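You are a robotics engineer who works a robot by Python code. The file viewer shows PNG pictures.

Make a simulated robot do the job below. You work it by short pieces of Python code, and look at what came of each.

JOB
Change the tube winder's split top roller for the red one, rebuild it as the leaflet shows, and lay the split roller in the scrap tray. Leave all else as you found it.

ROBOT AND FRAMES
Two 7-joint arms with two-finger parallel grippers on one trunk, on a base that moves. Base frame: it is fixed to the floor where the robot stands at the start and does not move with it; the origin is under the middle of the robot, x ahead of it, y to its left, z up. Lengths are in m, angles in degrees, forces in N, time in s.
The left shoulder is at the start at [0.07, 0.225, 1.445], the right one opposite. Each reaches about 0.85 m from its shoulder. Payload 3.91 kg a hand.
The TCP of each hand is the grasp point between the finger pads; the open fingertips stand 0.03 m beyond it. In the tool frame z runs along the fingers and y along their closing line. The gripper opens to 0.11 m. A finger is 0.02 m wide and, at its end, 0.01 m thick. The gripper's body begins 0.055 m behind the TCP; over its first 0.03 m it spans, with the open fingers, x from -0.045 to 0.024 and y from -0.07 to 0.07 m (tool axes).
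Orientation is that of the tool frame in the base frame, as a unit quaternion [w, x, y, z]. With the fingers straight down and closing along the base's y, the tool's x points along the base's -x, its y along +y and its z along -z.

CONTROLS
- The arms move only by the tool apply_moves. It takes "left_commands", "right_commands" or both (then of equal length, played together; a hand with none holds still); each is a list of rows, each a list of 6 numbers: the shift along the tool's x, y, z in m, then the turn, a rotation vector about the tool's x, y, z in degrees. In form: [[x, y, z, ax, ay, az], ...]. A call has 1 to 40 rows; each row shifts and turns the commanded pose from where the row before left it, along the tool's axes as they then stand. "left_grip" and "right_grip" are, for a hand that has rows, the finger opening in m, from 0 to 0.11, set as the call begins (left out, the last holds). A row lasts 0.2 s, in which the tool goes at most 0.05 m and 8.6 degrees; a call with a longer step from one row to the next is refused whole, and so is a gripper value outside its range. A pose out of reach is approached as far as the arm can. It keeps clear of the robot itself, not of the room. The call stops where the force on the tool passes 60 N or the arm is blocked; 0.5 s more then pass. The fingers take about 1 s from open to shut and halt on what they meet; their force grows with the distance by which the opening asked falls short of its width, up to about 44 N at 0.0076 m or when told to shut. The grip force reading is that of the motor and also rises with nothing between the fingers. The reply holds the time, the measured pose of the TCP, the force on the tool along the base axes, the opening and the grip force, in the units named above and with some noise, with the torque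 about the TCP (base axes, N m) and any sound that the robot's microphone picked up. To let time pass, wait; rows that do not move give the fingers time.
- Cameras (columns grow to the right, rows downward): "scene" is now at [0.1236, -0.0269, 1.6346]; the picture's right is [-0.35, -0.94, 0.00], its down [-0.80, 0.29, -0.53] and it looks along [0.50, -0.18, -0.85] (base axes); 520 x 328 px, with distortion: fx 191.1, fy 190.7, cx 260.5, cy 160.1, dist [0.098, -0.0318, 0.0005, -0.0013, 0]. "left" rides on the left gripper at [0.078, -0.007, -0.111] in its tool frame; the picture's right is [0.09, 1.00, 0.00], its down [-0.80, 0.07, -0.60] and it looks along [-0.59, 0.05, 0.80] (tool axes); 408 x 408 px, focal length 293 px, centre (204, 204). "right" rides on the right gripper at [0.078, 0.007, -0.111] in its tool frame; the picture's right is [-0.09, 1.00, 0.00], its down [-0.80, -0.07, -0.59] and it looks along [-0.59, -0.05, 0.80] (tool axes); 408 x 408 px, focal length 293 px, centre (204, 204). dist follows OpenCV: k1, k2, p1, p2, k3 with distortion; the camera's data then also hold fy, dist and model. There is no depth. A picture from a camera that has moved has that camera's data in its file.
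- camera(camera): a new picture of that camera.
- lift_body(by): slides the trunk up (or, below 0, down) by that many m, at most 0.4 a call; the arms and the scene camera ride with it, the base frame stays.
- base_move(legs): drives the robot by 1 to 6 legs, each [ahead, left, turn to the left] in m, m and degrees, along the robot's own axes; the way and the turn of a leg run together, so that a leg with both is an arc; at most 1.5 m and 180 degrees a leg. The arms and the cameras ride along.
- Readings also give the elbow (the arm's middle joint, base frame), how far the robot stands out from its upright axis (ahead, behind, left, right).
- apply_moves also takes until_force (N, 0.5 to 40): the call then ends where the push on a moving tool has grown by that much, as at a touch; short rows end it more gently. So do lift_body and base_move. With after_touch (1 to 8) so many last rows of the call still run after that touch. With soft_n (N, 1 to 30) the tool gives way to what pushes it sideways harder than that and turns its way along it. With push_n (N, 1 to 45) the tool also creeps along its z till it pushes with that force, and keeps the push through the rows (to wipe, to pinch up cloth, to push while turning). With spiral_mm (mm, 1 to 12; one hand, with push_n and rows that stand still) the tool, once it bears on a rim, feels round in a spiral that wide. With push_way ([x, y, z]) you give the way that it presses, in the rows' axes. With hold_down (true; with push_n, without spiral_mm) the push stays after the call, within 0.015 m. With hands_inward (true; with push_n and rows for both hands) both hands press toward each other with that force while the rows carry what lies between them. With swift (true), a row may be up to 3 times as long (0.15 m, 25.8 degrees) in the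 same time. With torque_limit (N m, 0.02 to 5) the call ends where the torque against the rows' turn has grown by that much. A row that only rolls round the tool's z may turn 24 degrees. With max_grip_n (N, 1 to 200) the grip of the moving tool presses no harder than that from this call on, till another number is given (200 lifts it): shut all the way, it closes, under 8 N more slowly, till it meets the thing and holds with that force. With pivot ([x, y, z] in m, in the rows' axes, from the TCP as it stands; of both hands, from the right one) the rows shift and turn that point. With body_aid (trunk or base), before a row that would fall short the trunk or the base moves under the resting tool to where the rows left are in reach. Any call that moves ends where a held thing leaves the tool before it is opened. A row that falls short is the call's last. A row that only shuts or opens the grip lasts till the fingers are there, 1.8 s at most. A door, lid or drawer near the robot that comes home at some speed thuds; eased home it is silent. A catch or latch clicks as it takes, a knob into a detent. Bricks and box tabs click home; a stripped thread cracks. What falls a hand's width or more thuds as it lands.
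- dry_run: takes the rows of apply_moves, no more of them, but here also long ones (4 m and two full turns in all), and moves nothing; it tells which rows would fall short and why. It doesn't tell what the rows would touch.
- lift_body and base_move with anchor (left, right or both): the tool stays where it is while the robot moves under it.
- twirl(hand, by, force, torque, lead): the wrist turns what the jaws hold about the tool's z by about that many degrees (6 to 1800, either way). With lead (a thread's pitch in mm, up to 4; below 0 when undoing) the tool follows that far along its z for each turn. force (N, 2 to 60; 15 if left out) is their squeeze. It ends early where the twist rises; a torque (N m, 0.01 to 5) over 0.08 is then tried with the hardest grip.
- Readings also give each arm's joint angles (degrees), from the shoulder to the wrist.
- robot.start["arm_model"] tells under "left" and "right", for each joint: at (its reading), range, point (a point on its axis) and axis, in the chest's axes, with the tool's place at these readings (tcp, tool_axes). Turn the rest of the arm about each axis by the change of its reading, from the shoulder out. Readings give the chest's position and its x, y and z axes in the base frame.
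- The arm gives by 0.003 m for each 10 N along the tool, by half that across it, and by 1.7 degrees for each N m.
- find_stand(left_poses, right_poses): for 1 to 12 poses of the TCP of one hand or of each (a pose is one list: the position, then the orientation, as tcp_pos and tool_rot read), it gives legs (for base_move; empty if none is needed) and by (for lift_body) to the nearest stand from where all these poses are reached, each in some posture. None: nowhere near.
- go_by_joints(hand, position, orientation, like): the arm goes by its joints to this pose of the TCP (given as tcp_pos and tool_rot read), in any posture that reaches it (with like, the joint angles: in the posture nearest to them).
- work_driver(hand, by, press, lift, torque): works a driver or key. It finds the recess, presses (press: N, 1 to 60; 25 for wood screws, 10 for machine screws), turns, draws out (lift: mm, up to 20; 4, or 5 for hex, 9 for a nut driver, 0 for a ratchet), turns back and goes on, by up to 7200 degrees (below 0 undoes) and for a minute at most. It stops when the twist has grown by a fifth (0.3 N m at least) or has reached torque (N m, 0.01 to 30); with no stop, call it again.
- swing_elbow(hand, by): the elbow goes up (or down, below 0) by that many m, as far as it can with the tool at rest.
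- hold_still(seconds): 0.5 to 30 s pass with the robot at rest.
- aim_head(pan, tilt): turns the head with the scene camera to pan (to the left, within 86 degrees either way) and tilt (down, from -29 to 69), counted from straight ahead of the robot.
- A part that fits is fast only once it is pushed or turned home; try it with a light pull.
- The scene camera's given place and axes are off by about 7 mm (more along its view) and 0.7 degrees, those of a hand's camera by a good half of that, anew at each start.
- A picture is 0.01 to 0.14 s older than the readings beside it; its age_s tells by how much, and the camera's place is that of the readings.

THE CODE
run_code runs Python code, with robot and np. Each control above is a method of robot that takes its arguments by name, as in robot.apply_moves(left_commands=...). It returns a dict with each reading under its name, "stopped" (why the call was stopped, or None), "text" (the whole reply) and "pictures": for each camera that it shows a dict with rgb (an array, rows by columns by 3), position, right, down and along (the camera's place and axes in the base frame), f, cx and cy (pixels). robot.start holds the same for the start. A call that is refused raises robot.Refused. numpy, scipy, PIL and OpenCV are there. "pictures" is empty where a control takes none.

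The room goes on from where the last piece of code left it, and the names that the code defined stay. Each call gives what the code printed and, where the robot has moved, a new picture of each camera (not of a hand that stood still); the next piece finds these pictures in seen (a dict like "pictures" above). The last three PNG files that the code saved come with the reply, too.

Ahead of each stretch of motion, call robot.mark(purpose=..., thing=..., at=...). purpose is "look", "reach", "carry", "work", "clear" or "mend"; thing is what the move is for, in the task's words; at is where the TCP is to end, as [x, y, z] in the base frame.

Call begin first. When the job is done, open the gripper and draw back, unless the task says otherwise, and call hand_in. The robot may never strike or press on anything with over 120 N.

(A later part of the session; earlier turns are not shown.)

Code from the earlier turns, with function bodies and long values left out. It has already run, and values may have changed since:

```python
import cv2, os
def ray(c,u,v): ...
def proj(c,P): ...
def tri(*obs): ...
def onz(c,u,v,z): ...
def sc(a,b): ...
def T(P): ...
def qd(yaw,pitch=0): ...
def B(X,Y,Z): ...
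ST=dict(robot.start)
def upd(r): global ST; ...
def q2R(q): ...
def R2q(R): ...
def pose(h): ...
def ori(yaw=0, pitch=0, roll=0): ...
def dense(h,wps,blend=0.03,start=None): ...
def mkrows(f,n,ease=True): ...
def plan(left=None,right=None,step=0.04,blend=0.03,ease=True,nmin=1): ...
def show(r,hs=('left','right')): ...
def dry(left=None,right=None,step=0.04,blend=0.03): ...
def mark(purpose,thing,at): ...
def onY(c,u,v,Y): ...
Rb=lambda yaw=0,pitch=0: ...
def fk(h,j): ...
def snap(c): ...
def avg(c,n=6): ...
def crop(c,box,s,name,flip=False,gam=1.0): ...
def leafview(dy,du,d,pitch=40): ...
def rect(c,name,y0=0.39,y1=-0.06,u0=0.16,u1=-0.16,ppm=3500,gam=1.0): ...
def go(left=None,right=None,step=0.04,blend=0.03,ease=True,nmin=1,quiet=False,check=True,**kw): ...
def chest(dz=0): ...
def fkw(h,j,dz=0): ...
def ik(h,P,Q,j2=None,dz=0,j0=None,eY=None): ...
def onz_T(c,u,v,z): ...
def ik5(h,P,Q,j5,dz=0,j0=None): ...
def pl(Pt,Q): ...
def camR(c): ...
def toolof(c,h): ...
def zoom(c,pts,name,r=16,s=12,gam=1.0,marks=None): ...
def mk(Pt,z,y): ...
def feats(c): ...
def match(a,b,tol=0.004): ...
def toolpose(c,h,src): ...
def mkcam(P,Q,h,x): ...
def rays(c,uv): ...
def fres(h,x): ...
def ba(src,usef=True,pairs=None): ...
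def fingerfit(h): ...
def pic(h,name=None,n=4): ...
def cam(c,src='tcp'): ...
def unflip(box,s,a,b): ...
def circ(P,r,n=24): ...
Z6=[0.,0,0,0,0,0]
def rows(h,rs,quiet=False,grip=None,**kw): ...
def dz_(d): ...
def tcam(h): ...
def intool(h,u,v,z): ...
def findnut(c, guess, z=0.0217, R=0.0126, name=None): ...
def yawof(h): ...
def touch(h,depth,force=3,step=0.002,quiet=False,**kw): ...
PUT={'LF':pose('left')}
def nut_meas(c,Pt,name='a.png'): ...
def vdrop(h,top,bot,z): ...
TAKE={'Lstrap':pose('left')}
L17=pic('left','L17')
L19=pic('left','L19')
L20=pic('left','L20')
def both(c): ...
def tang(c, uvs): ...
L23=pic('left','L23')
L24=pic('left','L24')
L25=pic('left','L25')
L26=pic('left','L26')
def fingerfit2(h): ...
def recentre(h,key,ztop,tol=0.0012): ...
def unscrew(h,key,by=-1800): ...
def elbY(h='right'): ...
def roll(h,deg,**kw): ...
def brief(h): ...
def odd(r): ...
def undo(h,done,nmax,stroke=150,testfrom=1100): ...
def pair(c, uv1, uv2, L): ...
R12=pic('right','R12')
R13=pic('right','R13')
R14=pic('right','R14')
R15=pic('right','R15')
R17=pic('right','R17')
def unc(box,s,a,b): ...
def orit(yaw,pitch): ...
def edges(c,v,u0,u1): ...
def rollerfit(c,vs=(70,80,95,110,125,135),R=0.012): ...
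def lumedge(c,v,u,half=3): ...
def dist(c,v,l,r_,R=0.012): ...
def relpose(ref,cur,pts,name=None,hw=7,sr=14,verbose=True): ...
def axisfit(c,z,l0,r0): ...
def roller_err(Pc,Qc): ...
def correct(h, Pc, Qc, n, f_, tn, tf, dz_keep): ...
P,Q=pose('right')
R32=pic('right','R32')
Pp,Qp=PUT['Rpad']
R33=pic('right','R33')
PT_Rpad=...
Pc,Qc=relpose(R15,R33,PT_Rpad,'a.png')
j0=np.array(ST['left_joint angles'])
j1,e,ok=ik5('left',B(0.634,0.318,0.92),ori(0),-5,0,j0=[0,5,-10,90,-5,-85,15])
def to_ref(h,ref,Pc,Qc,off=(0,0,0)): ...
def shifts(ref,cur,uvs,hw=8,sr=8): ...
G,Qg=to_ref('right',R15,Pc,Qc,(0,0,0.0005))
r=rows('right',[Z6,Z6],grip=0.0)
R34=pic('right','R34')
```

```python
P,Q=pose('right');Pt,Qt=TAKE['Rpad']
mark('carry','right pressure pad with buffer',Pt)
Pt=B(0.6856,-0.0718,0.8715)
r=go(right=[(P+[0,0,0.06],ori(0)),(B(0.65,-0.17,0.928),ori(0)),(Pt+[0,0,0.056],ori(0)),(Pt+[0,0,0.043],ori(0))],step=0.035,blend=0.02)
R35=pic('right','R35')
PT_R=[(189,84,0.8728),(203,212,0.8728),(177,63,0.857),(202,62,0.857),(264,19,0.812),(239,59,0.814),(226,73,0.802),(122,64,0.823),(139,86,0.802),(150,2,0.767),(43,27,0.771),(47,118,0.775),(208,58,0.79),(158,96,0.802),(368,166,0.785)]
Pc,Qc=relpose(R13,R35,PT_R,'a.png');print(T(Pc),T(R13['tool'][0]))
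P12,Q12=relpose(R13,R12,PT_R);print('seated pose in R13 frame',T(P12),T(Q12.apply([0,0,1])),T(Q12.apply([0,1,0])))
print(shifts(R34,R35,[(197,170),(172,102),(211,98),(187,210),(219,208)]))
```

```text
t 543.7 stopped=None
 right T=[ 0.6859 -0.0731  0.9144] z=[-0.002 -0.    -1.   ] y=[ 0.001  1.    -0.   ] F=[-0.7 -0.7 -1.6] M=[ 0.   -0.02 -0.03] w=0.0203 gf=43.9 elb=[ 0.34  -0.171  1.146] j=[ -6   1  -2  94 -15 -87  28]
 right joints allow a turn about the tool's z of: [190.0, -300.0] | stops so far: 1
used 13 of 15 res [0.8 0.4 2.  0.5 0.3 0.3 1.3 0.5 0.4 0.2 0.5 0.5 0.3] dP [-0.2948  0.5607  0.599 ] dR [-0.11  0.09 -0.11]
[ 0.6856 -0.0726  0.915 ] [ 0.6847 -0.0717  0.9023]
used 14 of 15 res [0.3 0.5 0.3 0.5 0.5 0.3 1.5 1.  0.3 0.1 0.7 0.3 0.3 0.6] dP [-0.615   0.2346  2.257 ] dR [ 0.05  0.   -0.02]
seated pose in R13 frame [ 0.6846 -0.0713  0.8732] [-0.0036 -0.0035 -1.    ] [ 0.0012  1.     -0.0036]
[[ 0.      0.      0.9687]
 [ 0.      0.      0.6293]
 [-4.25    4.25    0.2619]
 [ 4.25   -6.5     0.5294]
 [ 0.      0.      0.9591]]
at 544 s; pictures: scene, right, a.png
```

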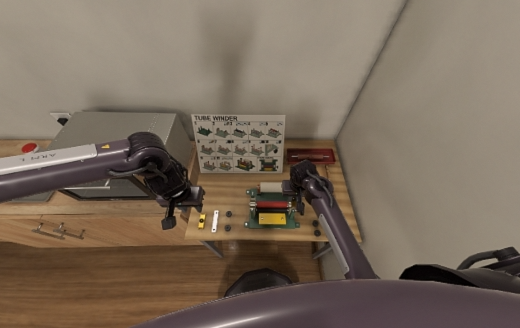

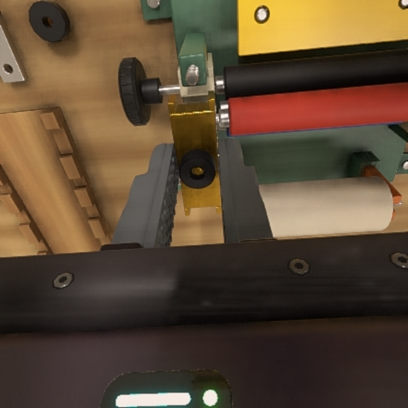

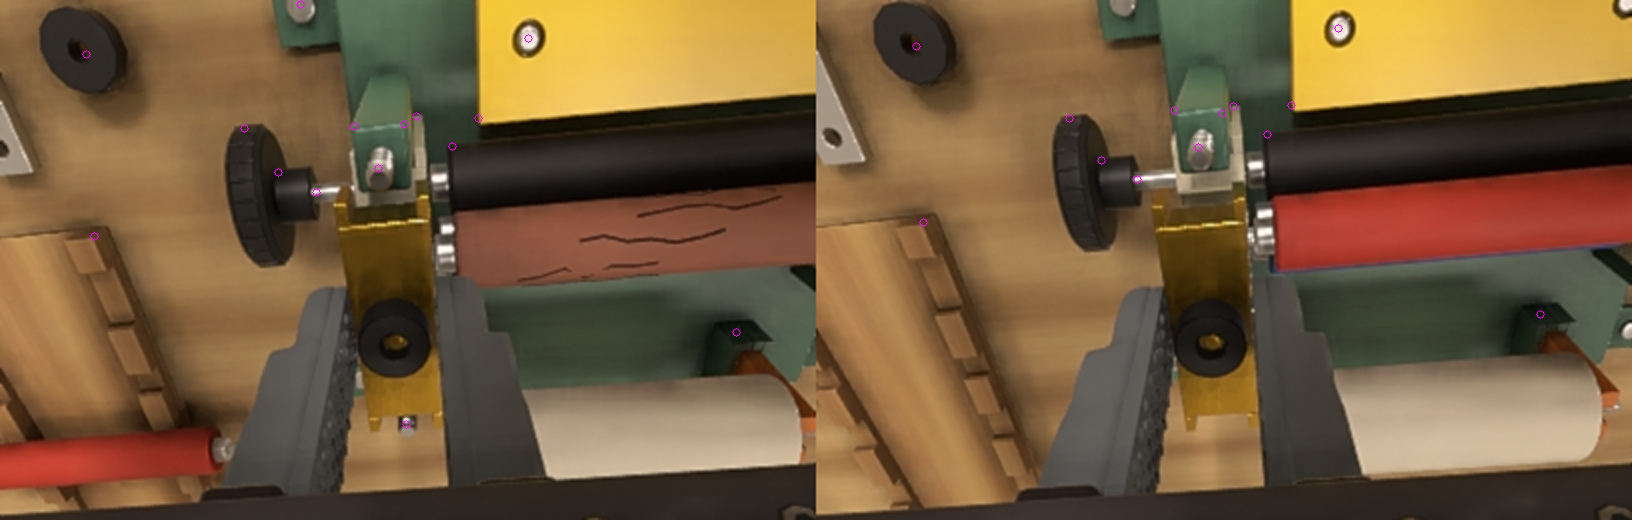

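```python
def aim(h,Pc,Qc,Ps,Qs,pt_cur,pt_ref,above):
    # pose (in the reading's frame) that puts the held part's point over its seat, in its seated attitude
    P,Q=pose(h);tgt=Ps+Qs.apply(pt_ref)+[0,0,above];Pn=tgt-Qs.apply(pt_cur)
    print('part off seat (mm)',(T(Pc+Qc.apply(pt_cur)-Ps-Qs.apply(pt_ref))*1000).round(2),'turn',T((Qc*Qs.inv()).as_rotvec(degrees=True)).round(2))
    return P+(Pn-Pc),Qs*Qc.inv()*Q
ptc,ptr=np.array([-0.0003,0,0.037]),np.array([0,0,0.037])
G,Qg=aim('right',Pc,Qc,P12,Q12,ptc,ptr,0.026)
go(right=[(G,Qg)],step=0.006,ease=False)
R36=pic('right','R36');Pc,Qc=relpose(R13,R36,PT_R)
G,Qg=aim('right',Pc,Qc,P12,Q12,ptc,ptr,0.022)
zoom([R13,R36],[(200,145),(200,145)],'a.png',r=98,s=4,gam=1.0)
```

```text
part off seat (mm) [ 1.33 -1.22 41.84] turn [ 0.08 -0.01 -0.09]
t 544.6 stopped=None
 right T=[ 0.6846 -0.0708  0.898 ] z=[-0.002 -0.    -1.   ] y=[ 0.001  1.    -0.   ] F=[ 0.3 -0.  -1. ] M=[0.01 0.   0.04] w=0.0203 gf=43.9 elb=[ 0.342 -0.176  1.144] j=[ -6   2  -3  91 -15 -84  29]
 right joints allow a turn about the tool's z of: [150.0, -300.0] | stops so far: 1
used 14 of 15 res [0.3 0.2 0.4 0.3 0.1 0.5 0.8 0.5 0.5 0.3 0.2 0.7 0.7 0. ] dP [-0.0965  0.1667  0.6195] dR [-0.07  0.12 -0.09]
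part off seat (mm) [ 0.16  0.71 25.46] turn [ 0.13  0.03 -0.07]
at 545 s; pictures: scene, right, a.png
```

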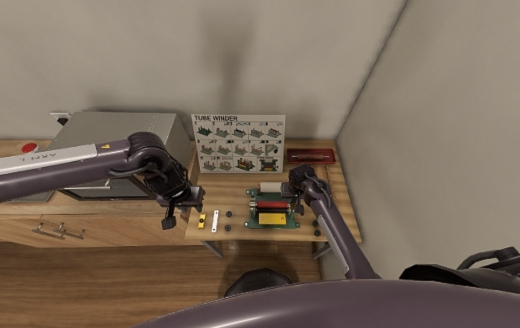

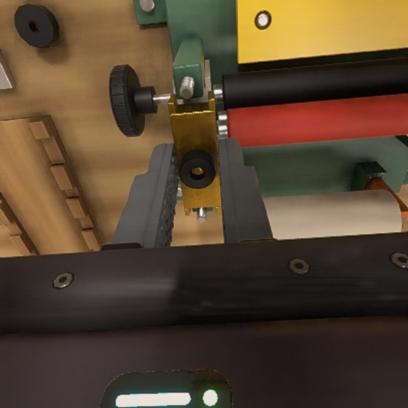

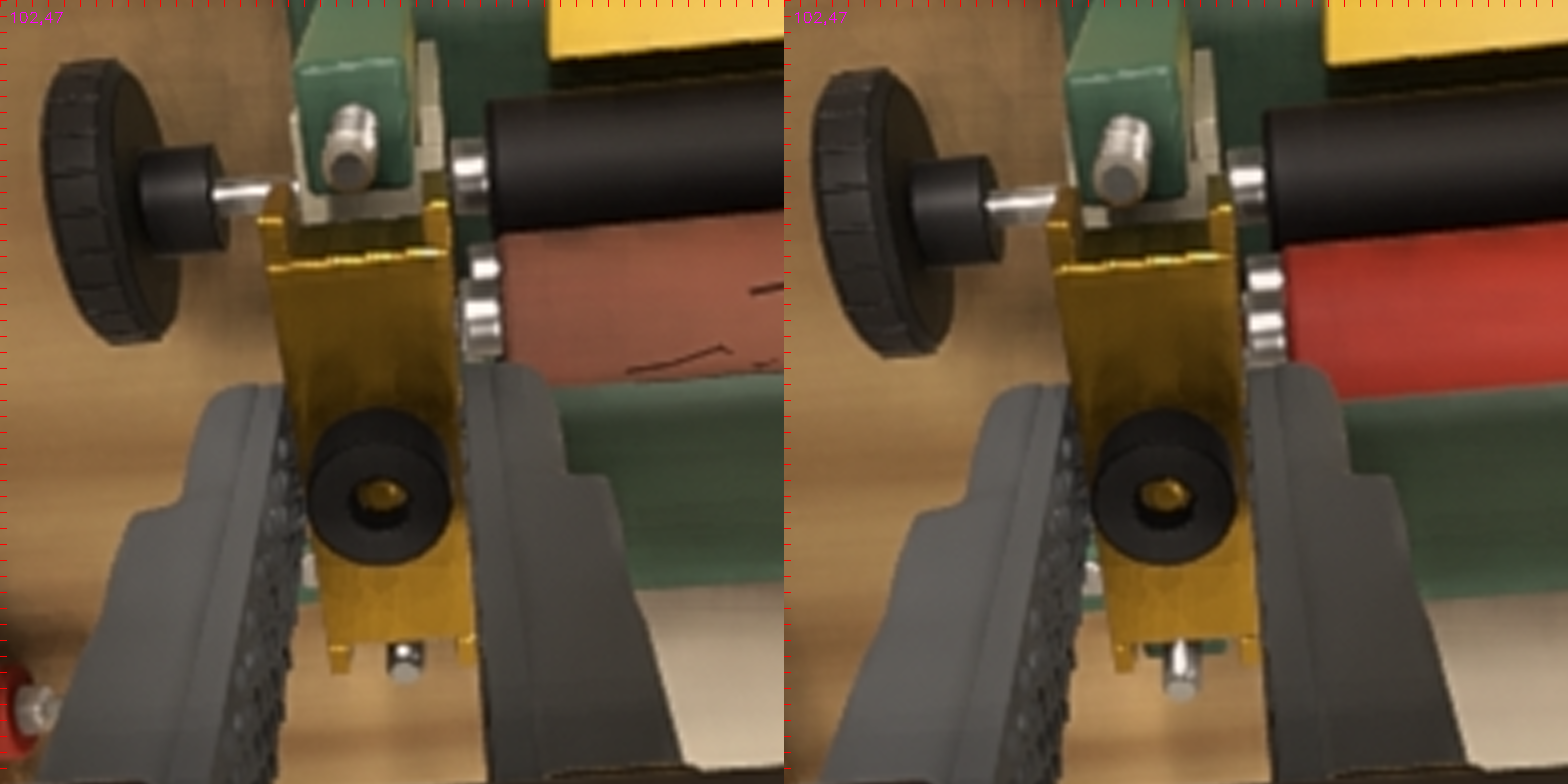

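```python
def sink(h,corr,depth,force=4,step=0.0015):
    P,Q=pose(h);d1=Q.inv().apply(B(corr[0],corr[1],-0.001));d2=Q.inv().apply([0,0,-step])
    return rows(h,[list(d1)+[0,0,0]]+[list(d2)+[0,0,0]]*int(np.ceil(depth/step)),until_force=force)
r=sink('right',(-0.0001,-0.0008),0.03)
R37=pic('right','R37');Pc,Qc=relpose(R13,R37,PT_R);aim('right',Pc,Qc,P12,Q12,ptc,ptr,0)
zoom([R12,R37],[(200,145),(200,145)],'a.png',r=98,s=4,gam=1.0)
```

```text
t 549.1 stopped=stopped in row 20 (right hand): the force on the tool changed by as much as was asked; the commanded pose now lies on the row's line, as far along as the tool got
 right T=[ 0.6844 -0.0718  0.873 ] z=[-0.002 -0.    -1.   ] y=[ 0.001  1.    -0.   ] F=[-0.2 -1.1  0. ] M=[-0.05  0.02  0.04] w=0.0203 gf=44.3 elb=[ 0.351 -0.178  1.144] j=[ -5   3  -4  86 -14 -80  29]
 right joints allow a turn about the tool's z of: [120.0, -330.0] | stops so far: 1 | stopped in row 20 (right hand): the force on the tool changed by as much as was asked; the commanded pose now lies on the row's line, as far along as the tool got
used 14 of 15 res [0.5 0.3 0.3 0.3 0.2 0.5 1.4 0.9 0.6 0.1 0.6 0.5 1.  1. ] dP [-0.1926  0.4716  0.9774] dR [-0.11  0.1   0.  ]
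part off seat (mm) [-0.05  0.05  0.82] turn [0.08 0.01 0.02]
at 549 s; pictures: scene, right, a.png
```

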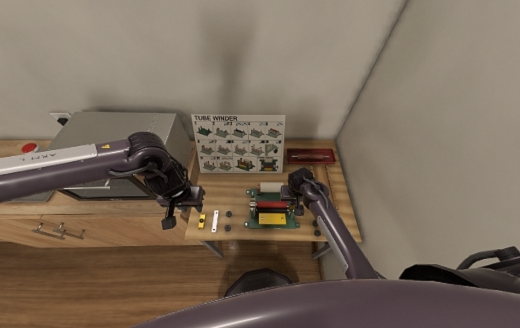

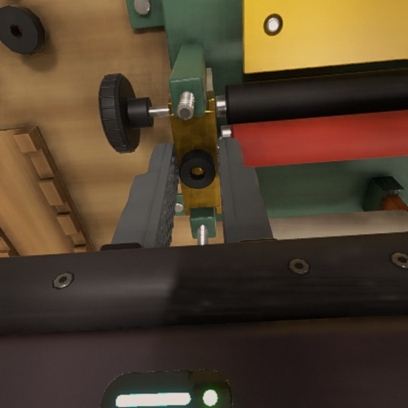

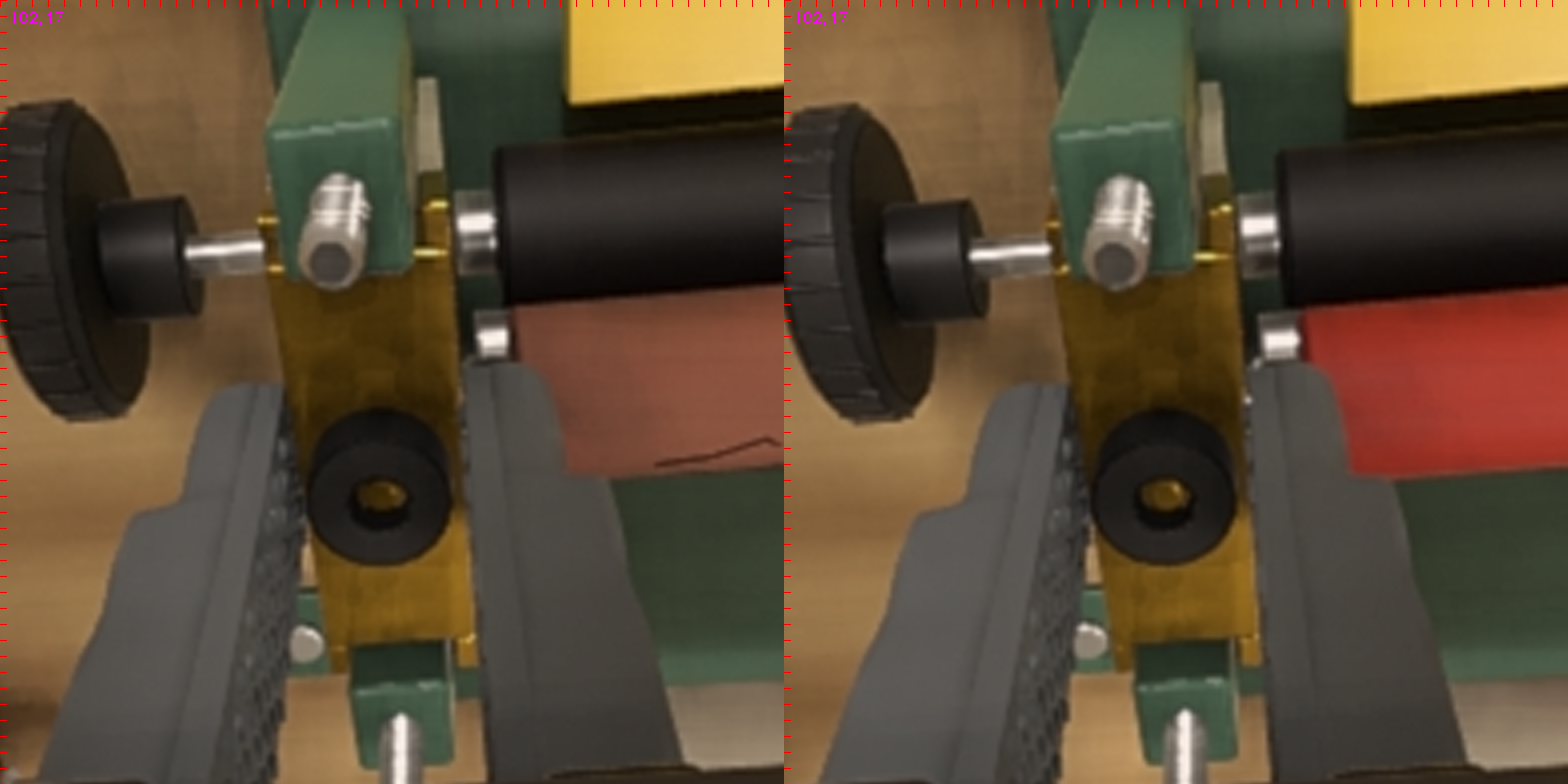

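```python
mark('clear','right pressure pad with buffer',pose('right')[0]+[0,0,0.05])
rows('right',[Z6],grip=0.031,quiet=True)
P,Q=pose('right');Ps,Qs=PUT['Rstrap'];Pl,Ql=PUT['Lpad']
mark('reach','left pressure pad with buffer',Pl)
r=go(right=[(P+[0,0,0.052],ori(0)),(B(0.645,-0.18,0.915),ori(0)),(Ps+[0,0,0.07],ori(0)),(Ps+[0,0,0.03],ori(0))],
     left=[(Pl+[0,0,0.11],ori(0)),(Pl+[0,0,0.032],ori(0))],right_grip=0.033,left_grip=0.036,blend=0.02)
L29=pic('left','L29')
PT_Lpad=[(205,176,0.781),(192,106,0.773),(229,109,0.773),(185,214,0.773),(216,216,0.773),(91,90,0.769),(70,68,0.769),(107,69,0.769),(110,209,0.769),(98,220,0.769),(124,221,0.769),(359,23,0.761)]
Pc,Qc=relpose(L26,L29,PT_Lpad,'a.png');print(T(Pc),T(L26['tool'][0]))
```

```text
t 552.5 stopped=None
 left T=[0.6344 0.3172 0.8287] z=[ 0.004 -0.004 -1.   ] y=[-0.005  1.    -0.004] F=[0.4 0.2 0.1] M=[-0.01 -0.01 -0.03] w=0.0367 gf=0.1 elb=[0.476 0.447 1.303] j=[  60   28 -116   67  -43  -10  121]
 right T=[ 0.6181 -0.2254  0.8229] z=[-0.002 -0.    -1.   ] y=[ 0.001  1.    -0.   ] F=[-0.1  0.8  0.4] M=[-0.01 -0.02  0.02] w=0.0333 gf=0.0 elb=[ 0.289 -0.192  1.154] j=[-17   2  19  86 -21 -69  12]
 left joints allow a turn about the tool's z of: [310.0, -210.0] | right joints allow a turn about the tool's z of: [70.0, -280.0] | stops so far: 1
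used 12 of 12 res [0.3 0.9 0.7 0.5 0.3 0.1 0.2 0.1 0.  0.  0.8 0.1] dP [-0.418   0.4404 -1.8044] dR [0.06 0.03 0.07]
[0.634  0.3177 0.8269] [0.6342 0.3186 0.7983]
at 552 s; pictures: scene, right, left, a.png
```

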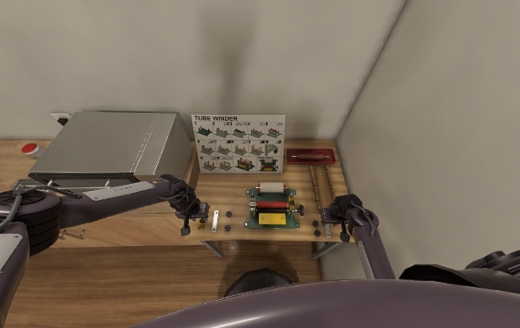

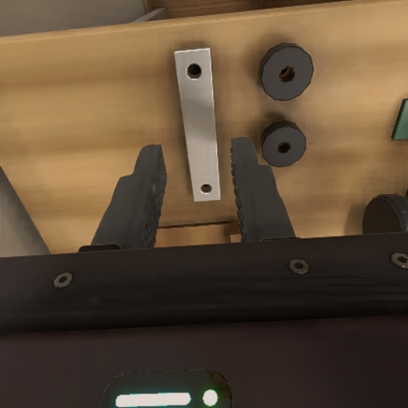

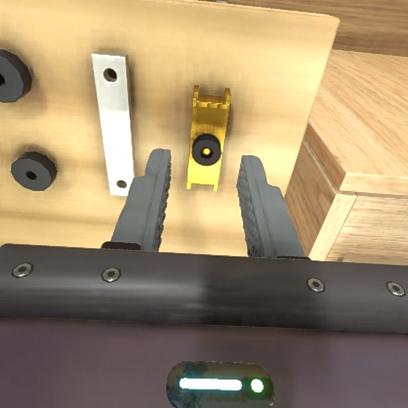

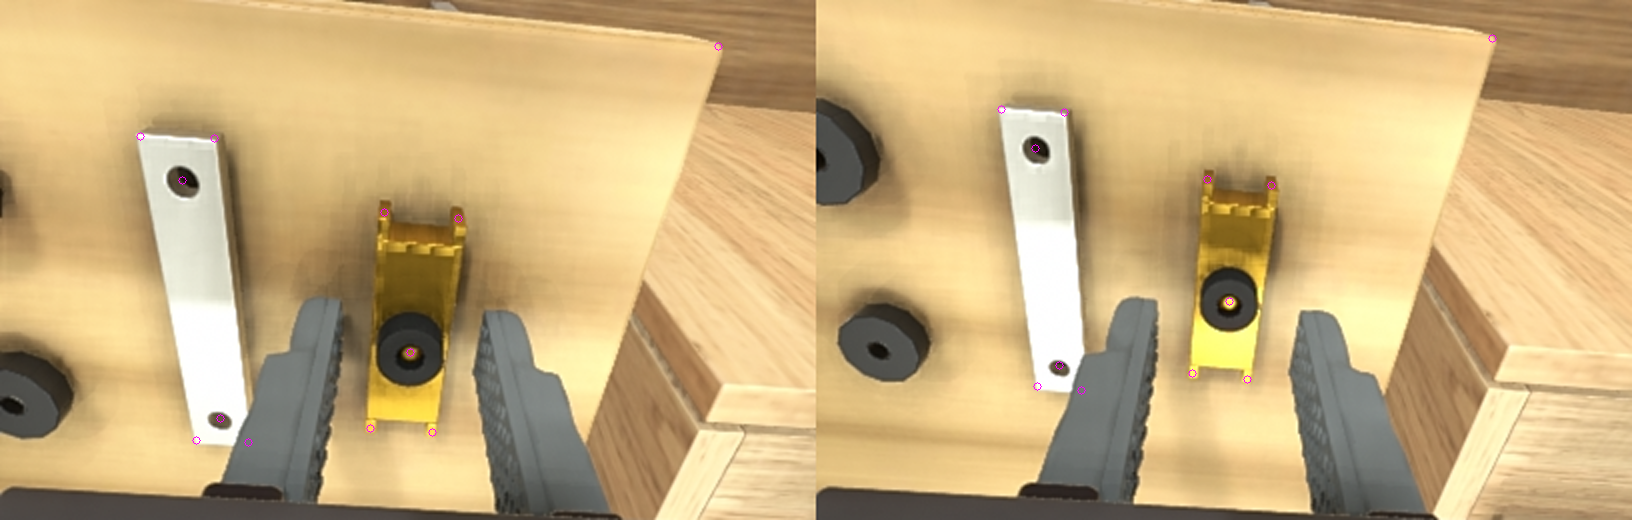

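```python
G,Qg=to_ref('left',L26,Pc,Qc,(0,0,0.0005))
go(left=[(G,Qg)],step=0.012)
r=rows('left',[Z6,Z6],grip=0.0)
L30=pic('left','L30');print(shifts(L25,L30,[(205,176),(192,108),(229,111),(185,212),(216,214)]))
assert 0.0192<ST['left_grip_width']<0.022
P,Q=pose('left');Pt=B(0.6865,0.0962,0.8724)
mark('carry','left pressure pad with buffer',Pt)
r=go(left=[(P+[0,0,0.06],ori(0)),(B(0.66,0.2,0.928),ori(0)),(Pt+[0,0,0.056],ori(0)),(Pt+[0,0,0.043],ori(0))],step=0.035,blend=0.02)
L31=pic('left','L31')
PT_L=[(211,99,0.8728),(201,216,0.8728),(200,47,0.79),(222,50,0.79),(199,74,0.857),(222,75,0.857),(142,30,0.812),(167,68,0.814),(179,79,0.802),(252,12,0.767),(264,30,0.765),(342,89,0.771),(371,5,0.771),(35,181,0.80),(192,66,0.79)]
Pc,Qc=relpose(L24,L31,PT_L,'a.png');print(T(Pc),T(L24['tool'][0]))
P23,Q23=relpose(L24,L23,PT_L);print('seated pose in L24 frame',T(P23),T(Q23.apply([0,0,1])),T(Q23.apply([0,1,0])))
zoom([L25,L30],[(205,160),(205,160)],'b.png',r=78,s=5,gam=1.0)
```

```text
t 553.9 stopped=None
 left T=[0.6331 0.3186 0.801 ] z=[ 0.004  0.004 -1.   ] y=[0.003 1.    0.004] F=[-0.  -1.  -0.6] M=[-0.    0.02 -0.03] w=0.0367 gf=0.0 elb=[0.479 0.424 1.285] j=[  57   24 -118   60  -40   -8  120]
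 left joints allow a turn about the tool's z of: [310.0, -200.0] | stops so far: 1
t 554.8 stopped=None
 left T=[0.6331 0.3186 0.8013] z=[ 0.004  0.004 -1.   ] y=[0.003 1.    0.004] F=[ 0.3 -0.5 -0.3] M=[-0.03  0.    0.  ] w=0.0205 gf=43.5 elb=[0.48  0.428 1.287] j=[  57   24 -118   60  -40   -8  120]
 left joints allow a turn about the tool's z of: [310.0, -200.0] | stops so far: 1
[[-0.25   -1.5     0.9679]
 [-0.25    0.25    0.7229]
 [-0.75    0.      0.8664]
 [ 0.     -1.25    0.9876]
 [-0.25   -1.75    0.9672]]
t 557.7 stopped=None
 left T=[0.6868 0.0939 0.9153] z=[-0.003 -0.006 -1.   ] y=[ 0.003  1.    -0.006] F=[ 0.2  0.3 -0.7] M=[ 0.01 -0.01  0.03] w=0.0205 gf=43.7 elb=[0.543 0.306 1.316] j=[  65   -1 -108   59  -62  -12  140]
 left joints allow a turn about the tool's z of: [340.0, -140.0] | stops so far: 1
used 14 of 15 res [1.2 0.3 0.  1.8 0.5 0.  0.  0.7 0.1 0.1 0.1 0.2 0.2 1.2] dP [0.6396 0.8818 0.4141] dR [ 0.17 -0.04  0.17]
[0.6874 0.0948 0.9157] [0.6873 0.0957 0.902 ]
used 14 of 15 res [0.2 0.5 0.7 3.  0.5 0.2 1.  0.3 0.  0.3 0.2 0.  0.4 0.5] dP [-0.457  -0.8936 -0.5817] dR [-0.1   0.02  0.02]
seated pose in L24 frame [0.6867 0.0955 0.8718] [ 0.0036 -0.0014 -1.    ] [-0.0074  1.     -0.0015]
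at 558 s; pictures: scene, left, a.png, b.png
```

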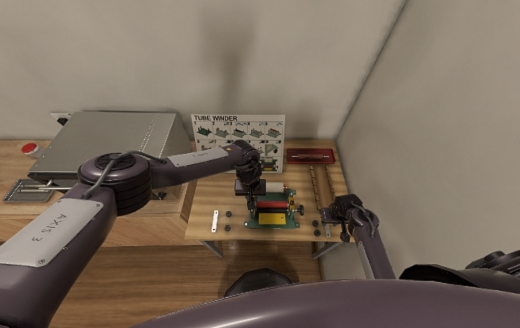

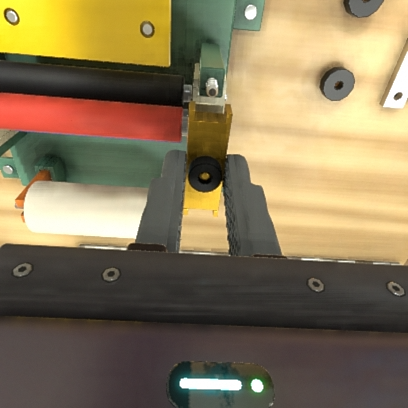

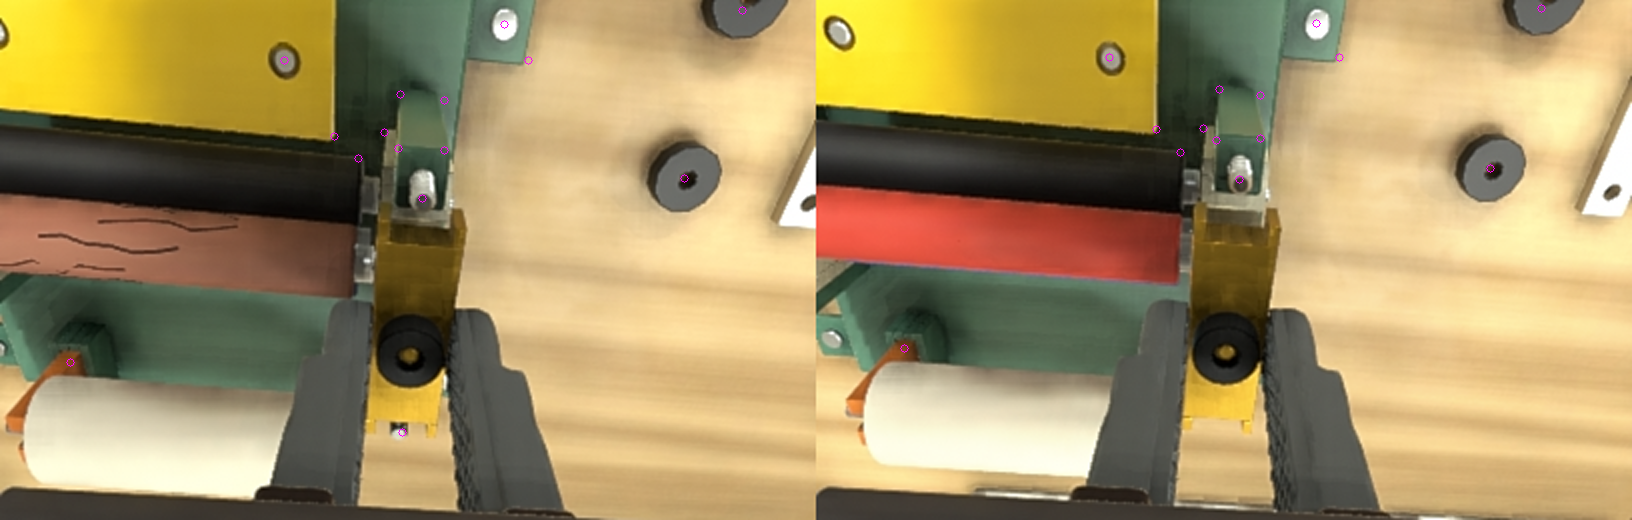

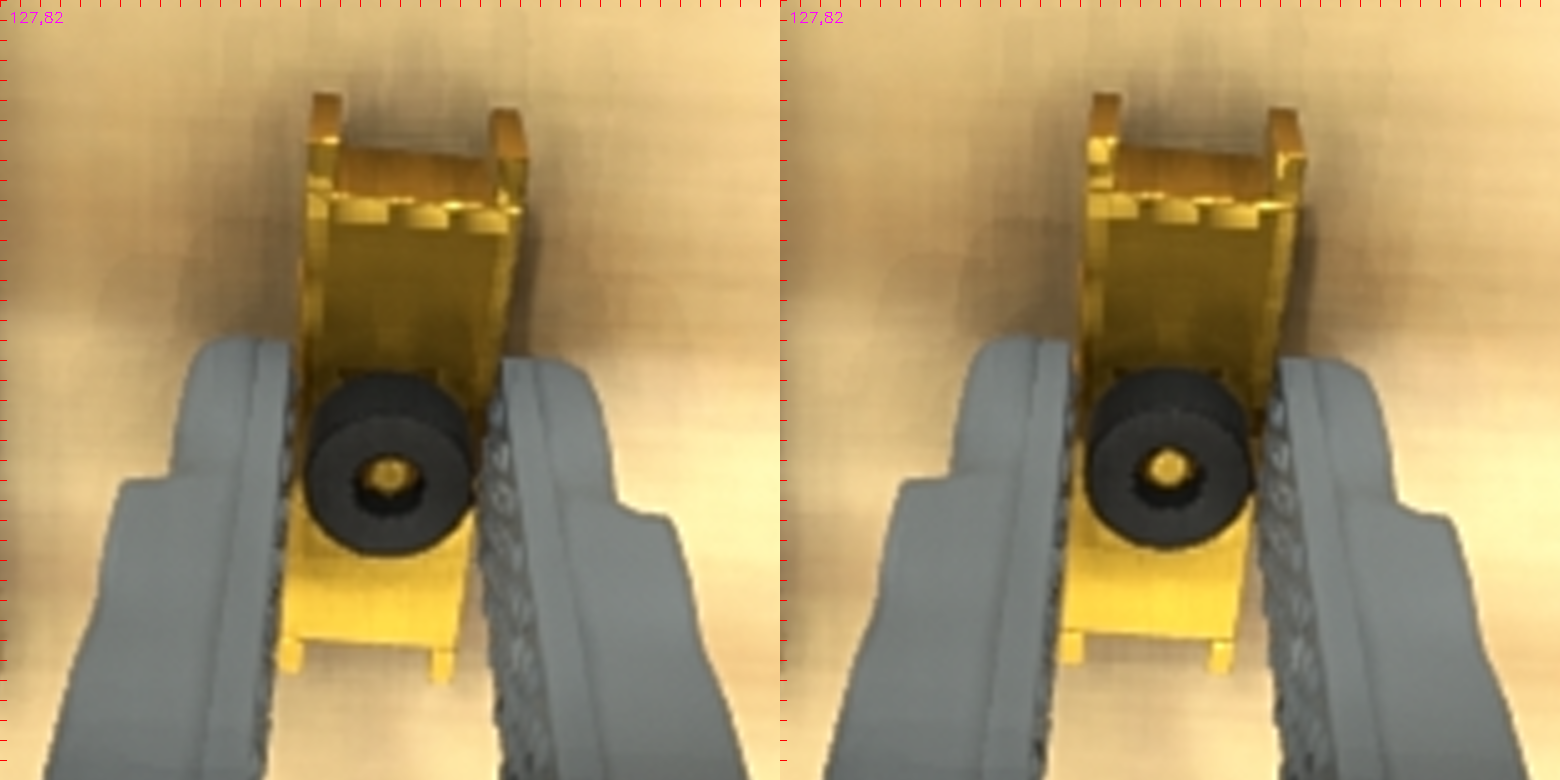

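```python
ptc,ptr=np.array([-0.0005,-0.0001,0.039]),np.array([0,0,0.037])
G,Qg=aim('left',Pc,Qc,P23,Q23,ptc,ptr,0.026)
go(left=[(G,Qg)],step=0.006,ease=False)
L32=pic('left','L32');Pc,Qc=relpose(L24,L32,PT_L)
G,Qg=aim('left',Pc,Qc,P23,Q23,ptc,ptr,0.022)
zoom([L24,L32],[(205,150),(205,150)],'a.png',r=98,s=4,gam=1.0)
```

```text
part off seat (mm) [ 1.01 -0.91 41.89] turn [-0.11  0.36 -0.43]
t 559.4 stopped=None
 left T=[0.6859 0.097  0.9011] z=[ 0.002 -0.002 -1.   ] y=[-0.005  1.    -0.002] F=[-0.  -0.4 -2.1] M=[0.05 0.05 0.01] w=0.0205 gf=44.3 elb=[0.537 0.302 1.304] j=[  64   -1 -108   56  -61  -13  138]
 left joints allow a turn about the tool's z of: [340.0, -140.0] | stops so far: 1
used 14 of 15 res [0.3 0.3 0.2 0.3 0.2 0.2 0.8 0.5 0.  0.2 0.1 0.  0.1 1. ] dP [ 0.1891 -0.5152 -1.2495] dR [0.04 0.2  0.06]
part off seat (mm) [-0.26  0.88 26.03] turn [ 0.02  0.28 -0.08]
at 559 s; pictures: scene, left, a.png
```

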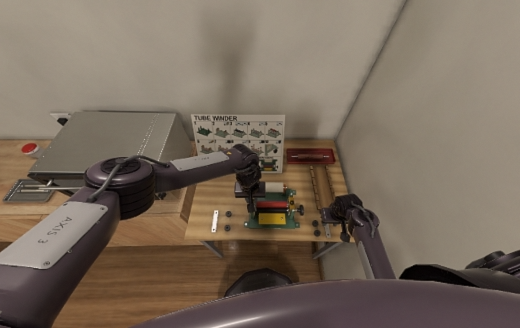

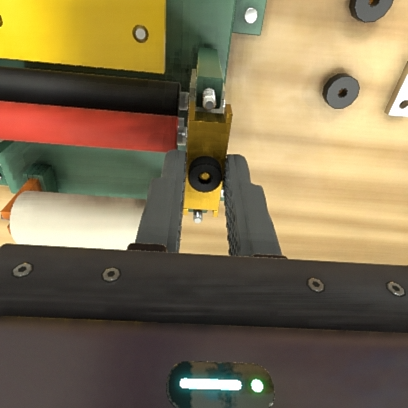

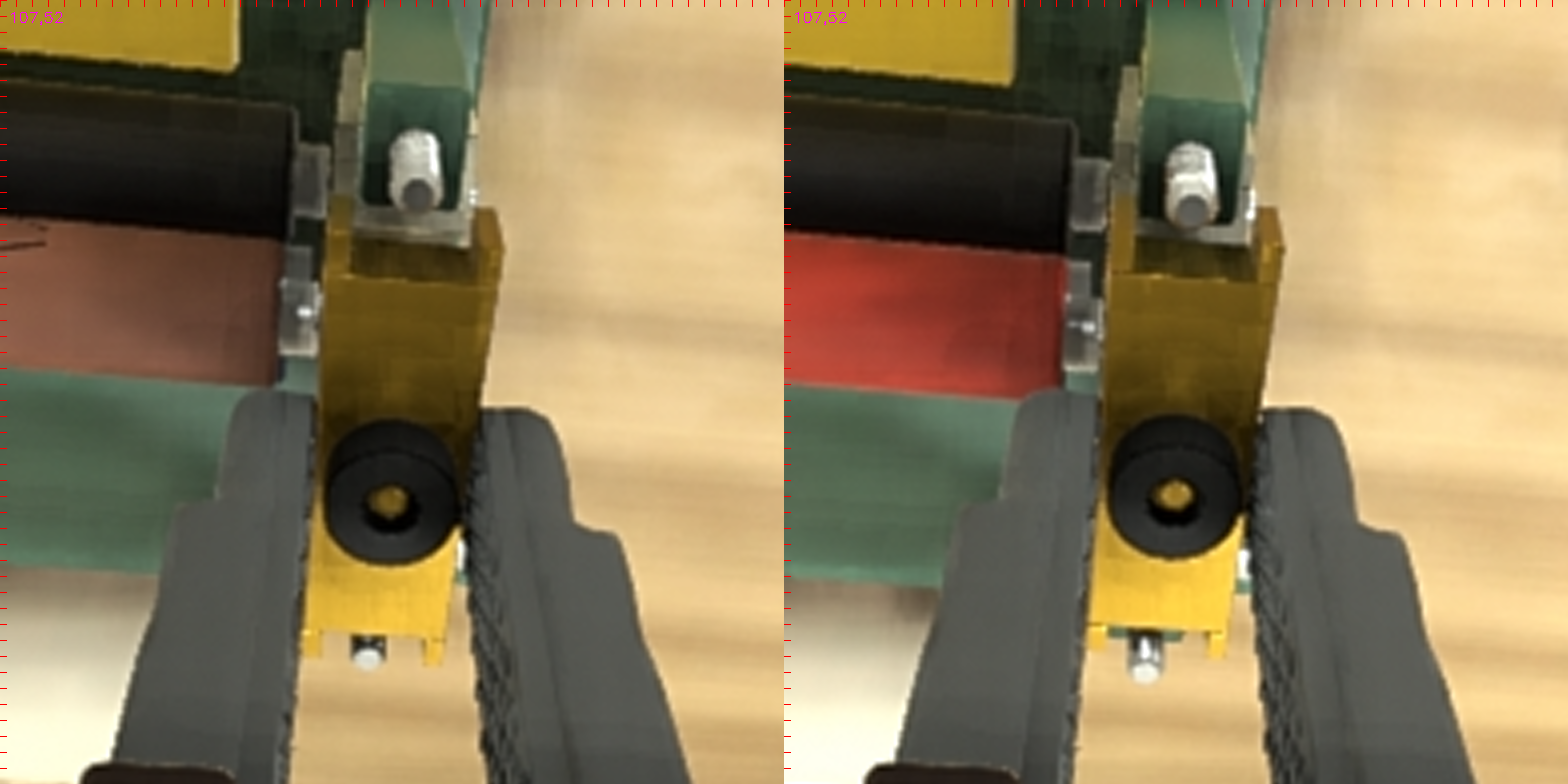

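```python
r=sink('left',(0.0003,-0.0009),0.031)
L33=pic('left','L33');Pc,Qc=relpose(L24,L33,PT_L);aim('left',Pc,Qc,P23,Q23,ptc,ptr,0)
zoom([L23,L33],[(205,165),(205,165)],'a.png',r=98,s=4,gam=1.0)
```

```text
t 563.8 stopped=stopped in row 20 (left hand): the force on the tool changed by as much as was asked; the commanded pose now lies on the row's line, as far along as the tool got
 left T=[0.6875 0.0958 0.8753] z=[ 0.    -0.002 -1.   ] y=[-0.005  1.    -0.002] F=[ 0.3 -0.1 -1.9] M=[0.03 0.01 0.01] w=0.0205 gf=44.0 elb=[0.53  0.287 1.296] j=[  61   -4 -111   50  -57  -11  136]
 left joints allow a turn about the tool's z of: [330.0, -130.0] | stops so far: 1 | stopped in row 20 (left hand): the force on the tool changed by as much as was asked; the commanded pose now lies on the row's line, as far along as the tool got
used 14 of 15 res [0.9 0.2 0.7 0.1 2.2 0.7 0.5 0.6 0.2 0.3 0.5 0.  0.6 1. ] dP [-0.5507 -0.2872 -1.9476] dR [ 0.02  0.45 -0.01]
part off seat (mm) [ 0.3  -0.15 -0.47] turn [-0.01  0.65 -0.15]
at 564 s; pictures: scene, left, a.png
```

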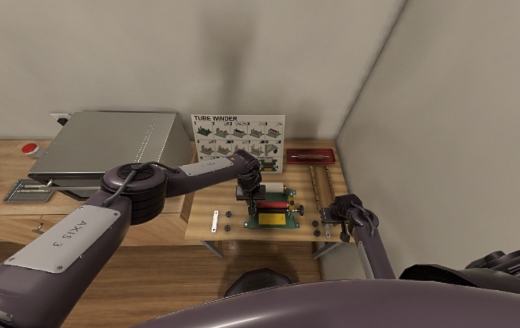

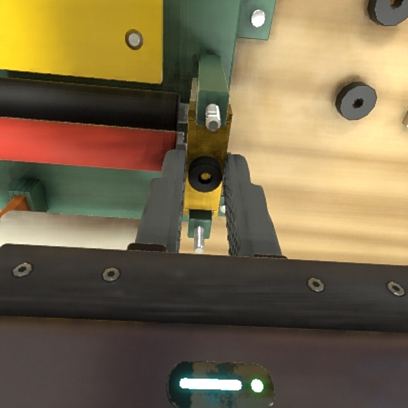

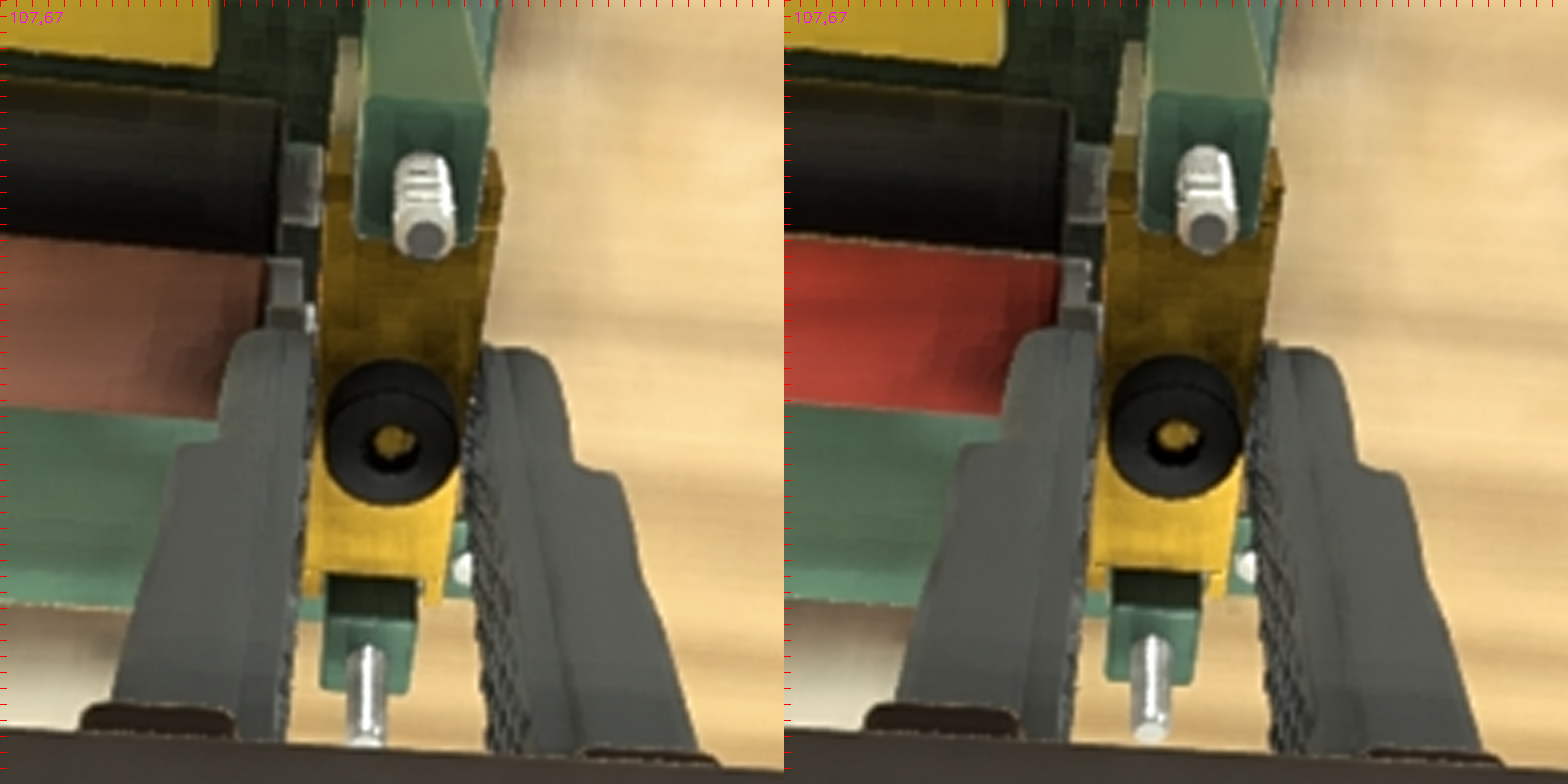

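```python
mark('clear','left pressure pad with buffer',pose('left')[0]+[0,0,0.05])
rows('left',[Z6],grip=0.031,quiet=True)
P,Q=pose('left');Ps,Qs=PUT['Lstrap']
mark('reach','left strap',Ps)
r=go(left=[(P+[0,0,0.05],ori(0)),(B(0.655,0.21,0.915),ori(0)),(Ps+[0,0,0.07],ori(0)),(Ps+[0,0,0.03],ori(0))],left_grip=0.035,blend=0.02)
L34=pic('left','L34')
PT_Ls=[(211,106,0.769),(193,82,0.769),(233,85,0.769),(199,224,0.769),(185,235,0.769),(213,236,0.769),(83,111,0.771),(102,216,0.771),(116,108,0.771),(82,212,0.771)]
PcL,QcL=relpose(L20,L34,PT_Ls,'a.png');print(T(PcL),T(L20['tool'][0]))
G,Qg=to_ref('left',L20,PcL,QcL,(0,0,0.0013))
go(left=[(G,Qg)],step=0.012)
r=rows('left',[Z6,Z6],grip=0.0)
L35=pic('left','L35');print(shifts(L19,L35,[(211,106),(199,224),(193,84),(233,87)]))
zoom([L17,L35],[(205,160),(205,160)],'b.png',r=98,s=4,gam=1.0)
```

```text
t 567.0 stopped=None
 left T=[0.6335 0.2617 0.82  ] z=[ 0.006 -0.001 -1.   ] y=[-0.005  1.    -0.001] F=[0.4 0.7 0.2] M=[0.03 0.04 0.  ] w=0.0354 gf=0.0 elb=[0.487 0.409 1.286] j=[  58   21 -115   65  -44  -13  125]
 left joints allow a turn about the tool's z of: [320.0, -190.0] | stops so far: 1
used 10 of 10 res [0.1 0.2 0.2 0.2 0.2 0.  0.2 0.4 1.1 0.4] dP [-1.2338  0.4807  0.4251] dR [-0.23 -0.19  0.06]
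[0.6323 0.2622 0.8204] [0.6336 0.2624 0.7921]
t 569.0 stopped=None
 left T=[0.636  0.261  0.7921] z=[-0.002 -0.002 -1.   ] y=[-0.005  1.    -0.002] F=[-0.5  0.5 -0.3] M=[-0.03 -0.02  0.  ] w=0.0354 gf=0.1 elb=[0.49  0.392 1.269] j=[  55   17 -117   56  -42  -10  123]
 left joints allow a turn about the tool's z of: [320.0, -190.0] | stops so far: 1
t 570.2 stopped=None
 left T=[0.6361 0.2607 0.7923] z=[-0.002 -0.002 -1.   ] y=[-0.005  1.    -0.002] F=[ 0.4  0.1 -0.4] M=[ 0.02 -0.01 -0.01] w=0.0168 gf=44.2 elb=[0.49  0.392 1.269] j=[  55   17 -117   56  -42  -10  123]
 left joints allow a turn about the tool's z of: [320.0, -190.0] | stops so far: 1
[[ 0.     -3.5     0.9841]
 [ 0.25   -2.75    0.9925]
 [ 0.25   -3.75    0.9641]
 [ 0.     -3.5     0.8778]]
at 570 s; pictures: scene, left, a.png, b.png
```

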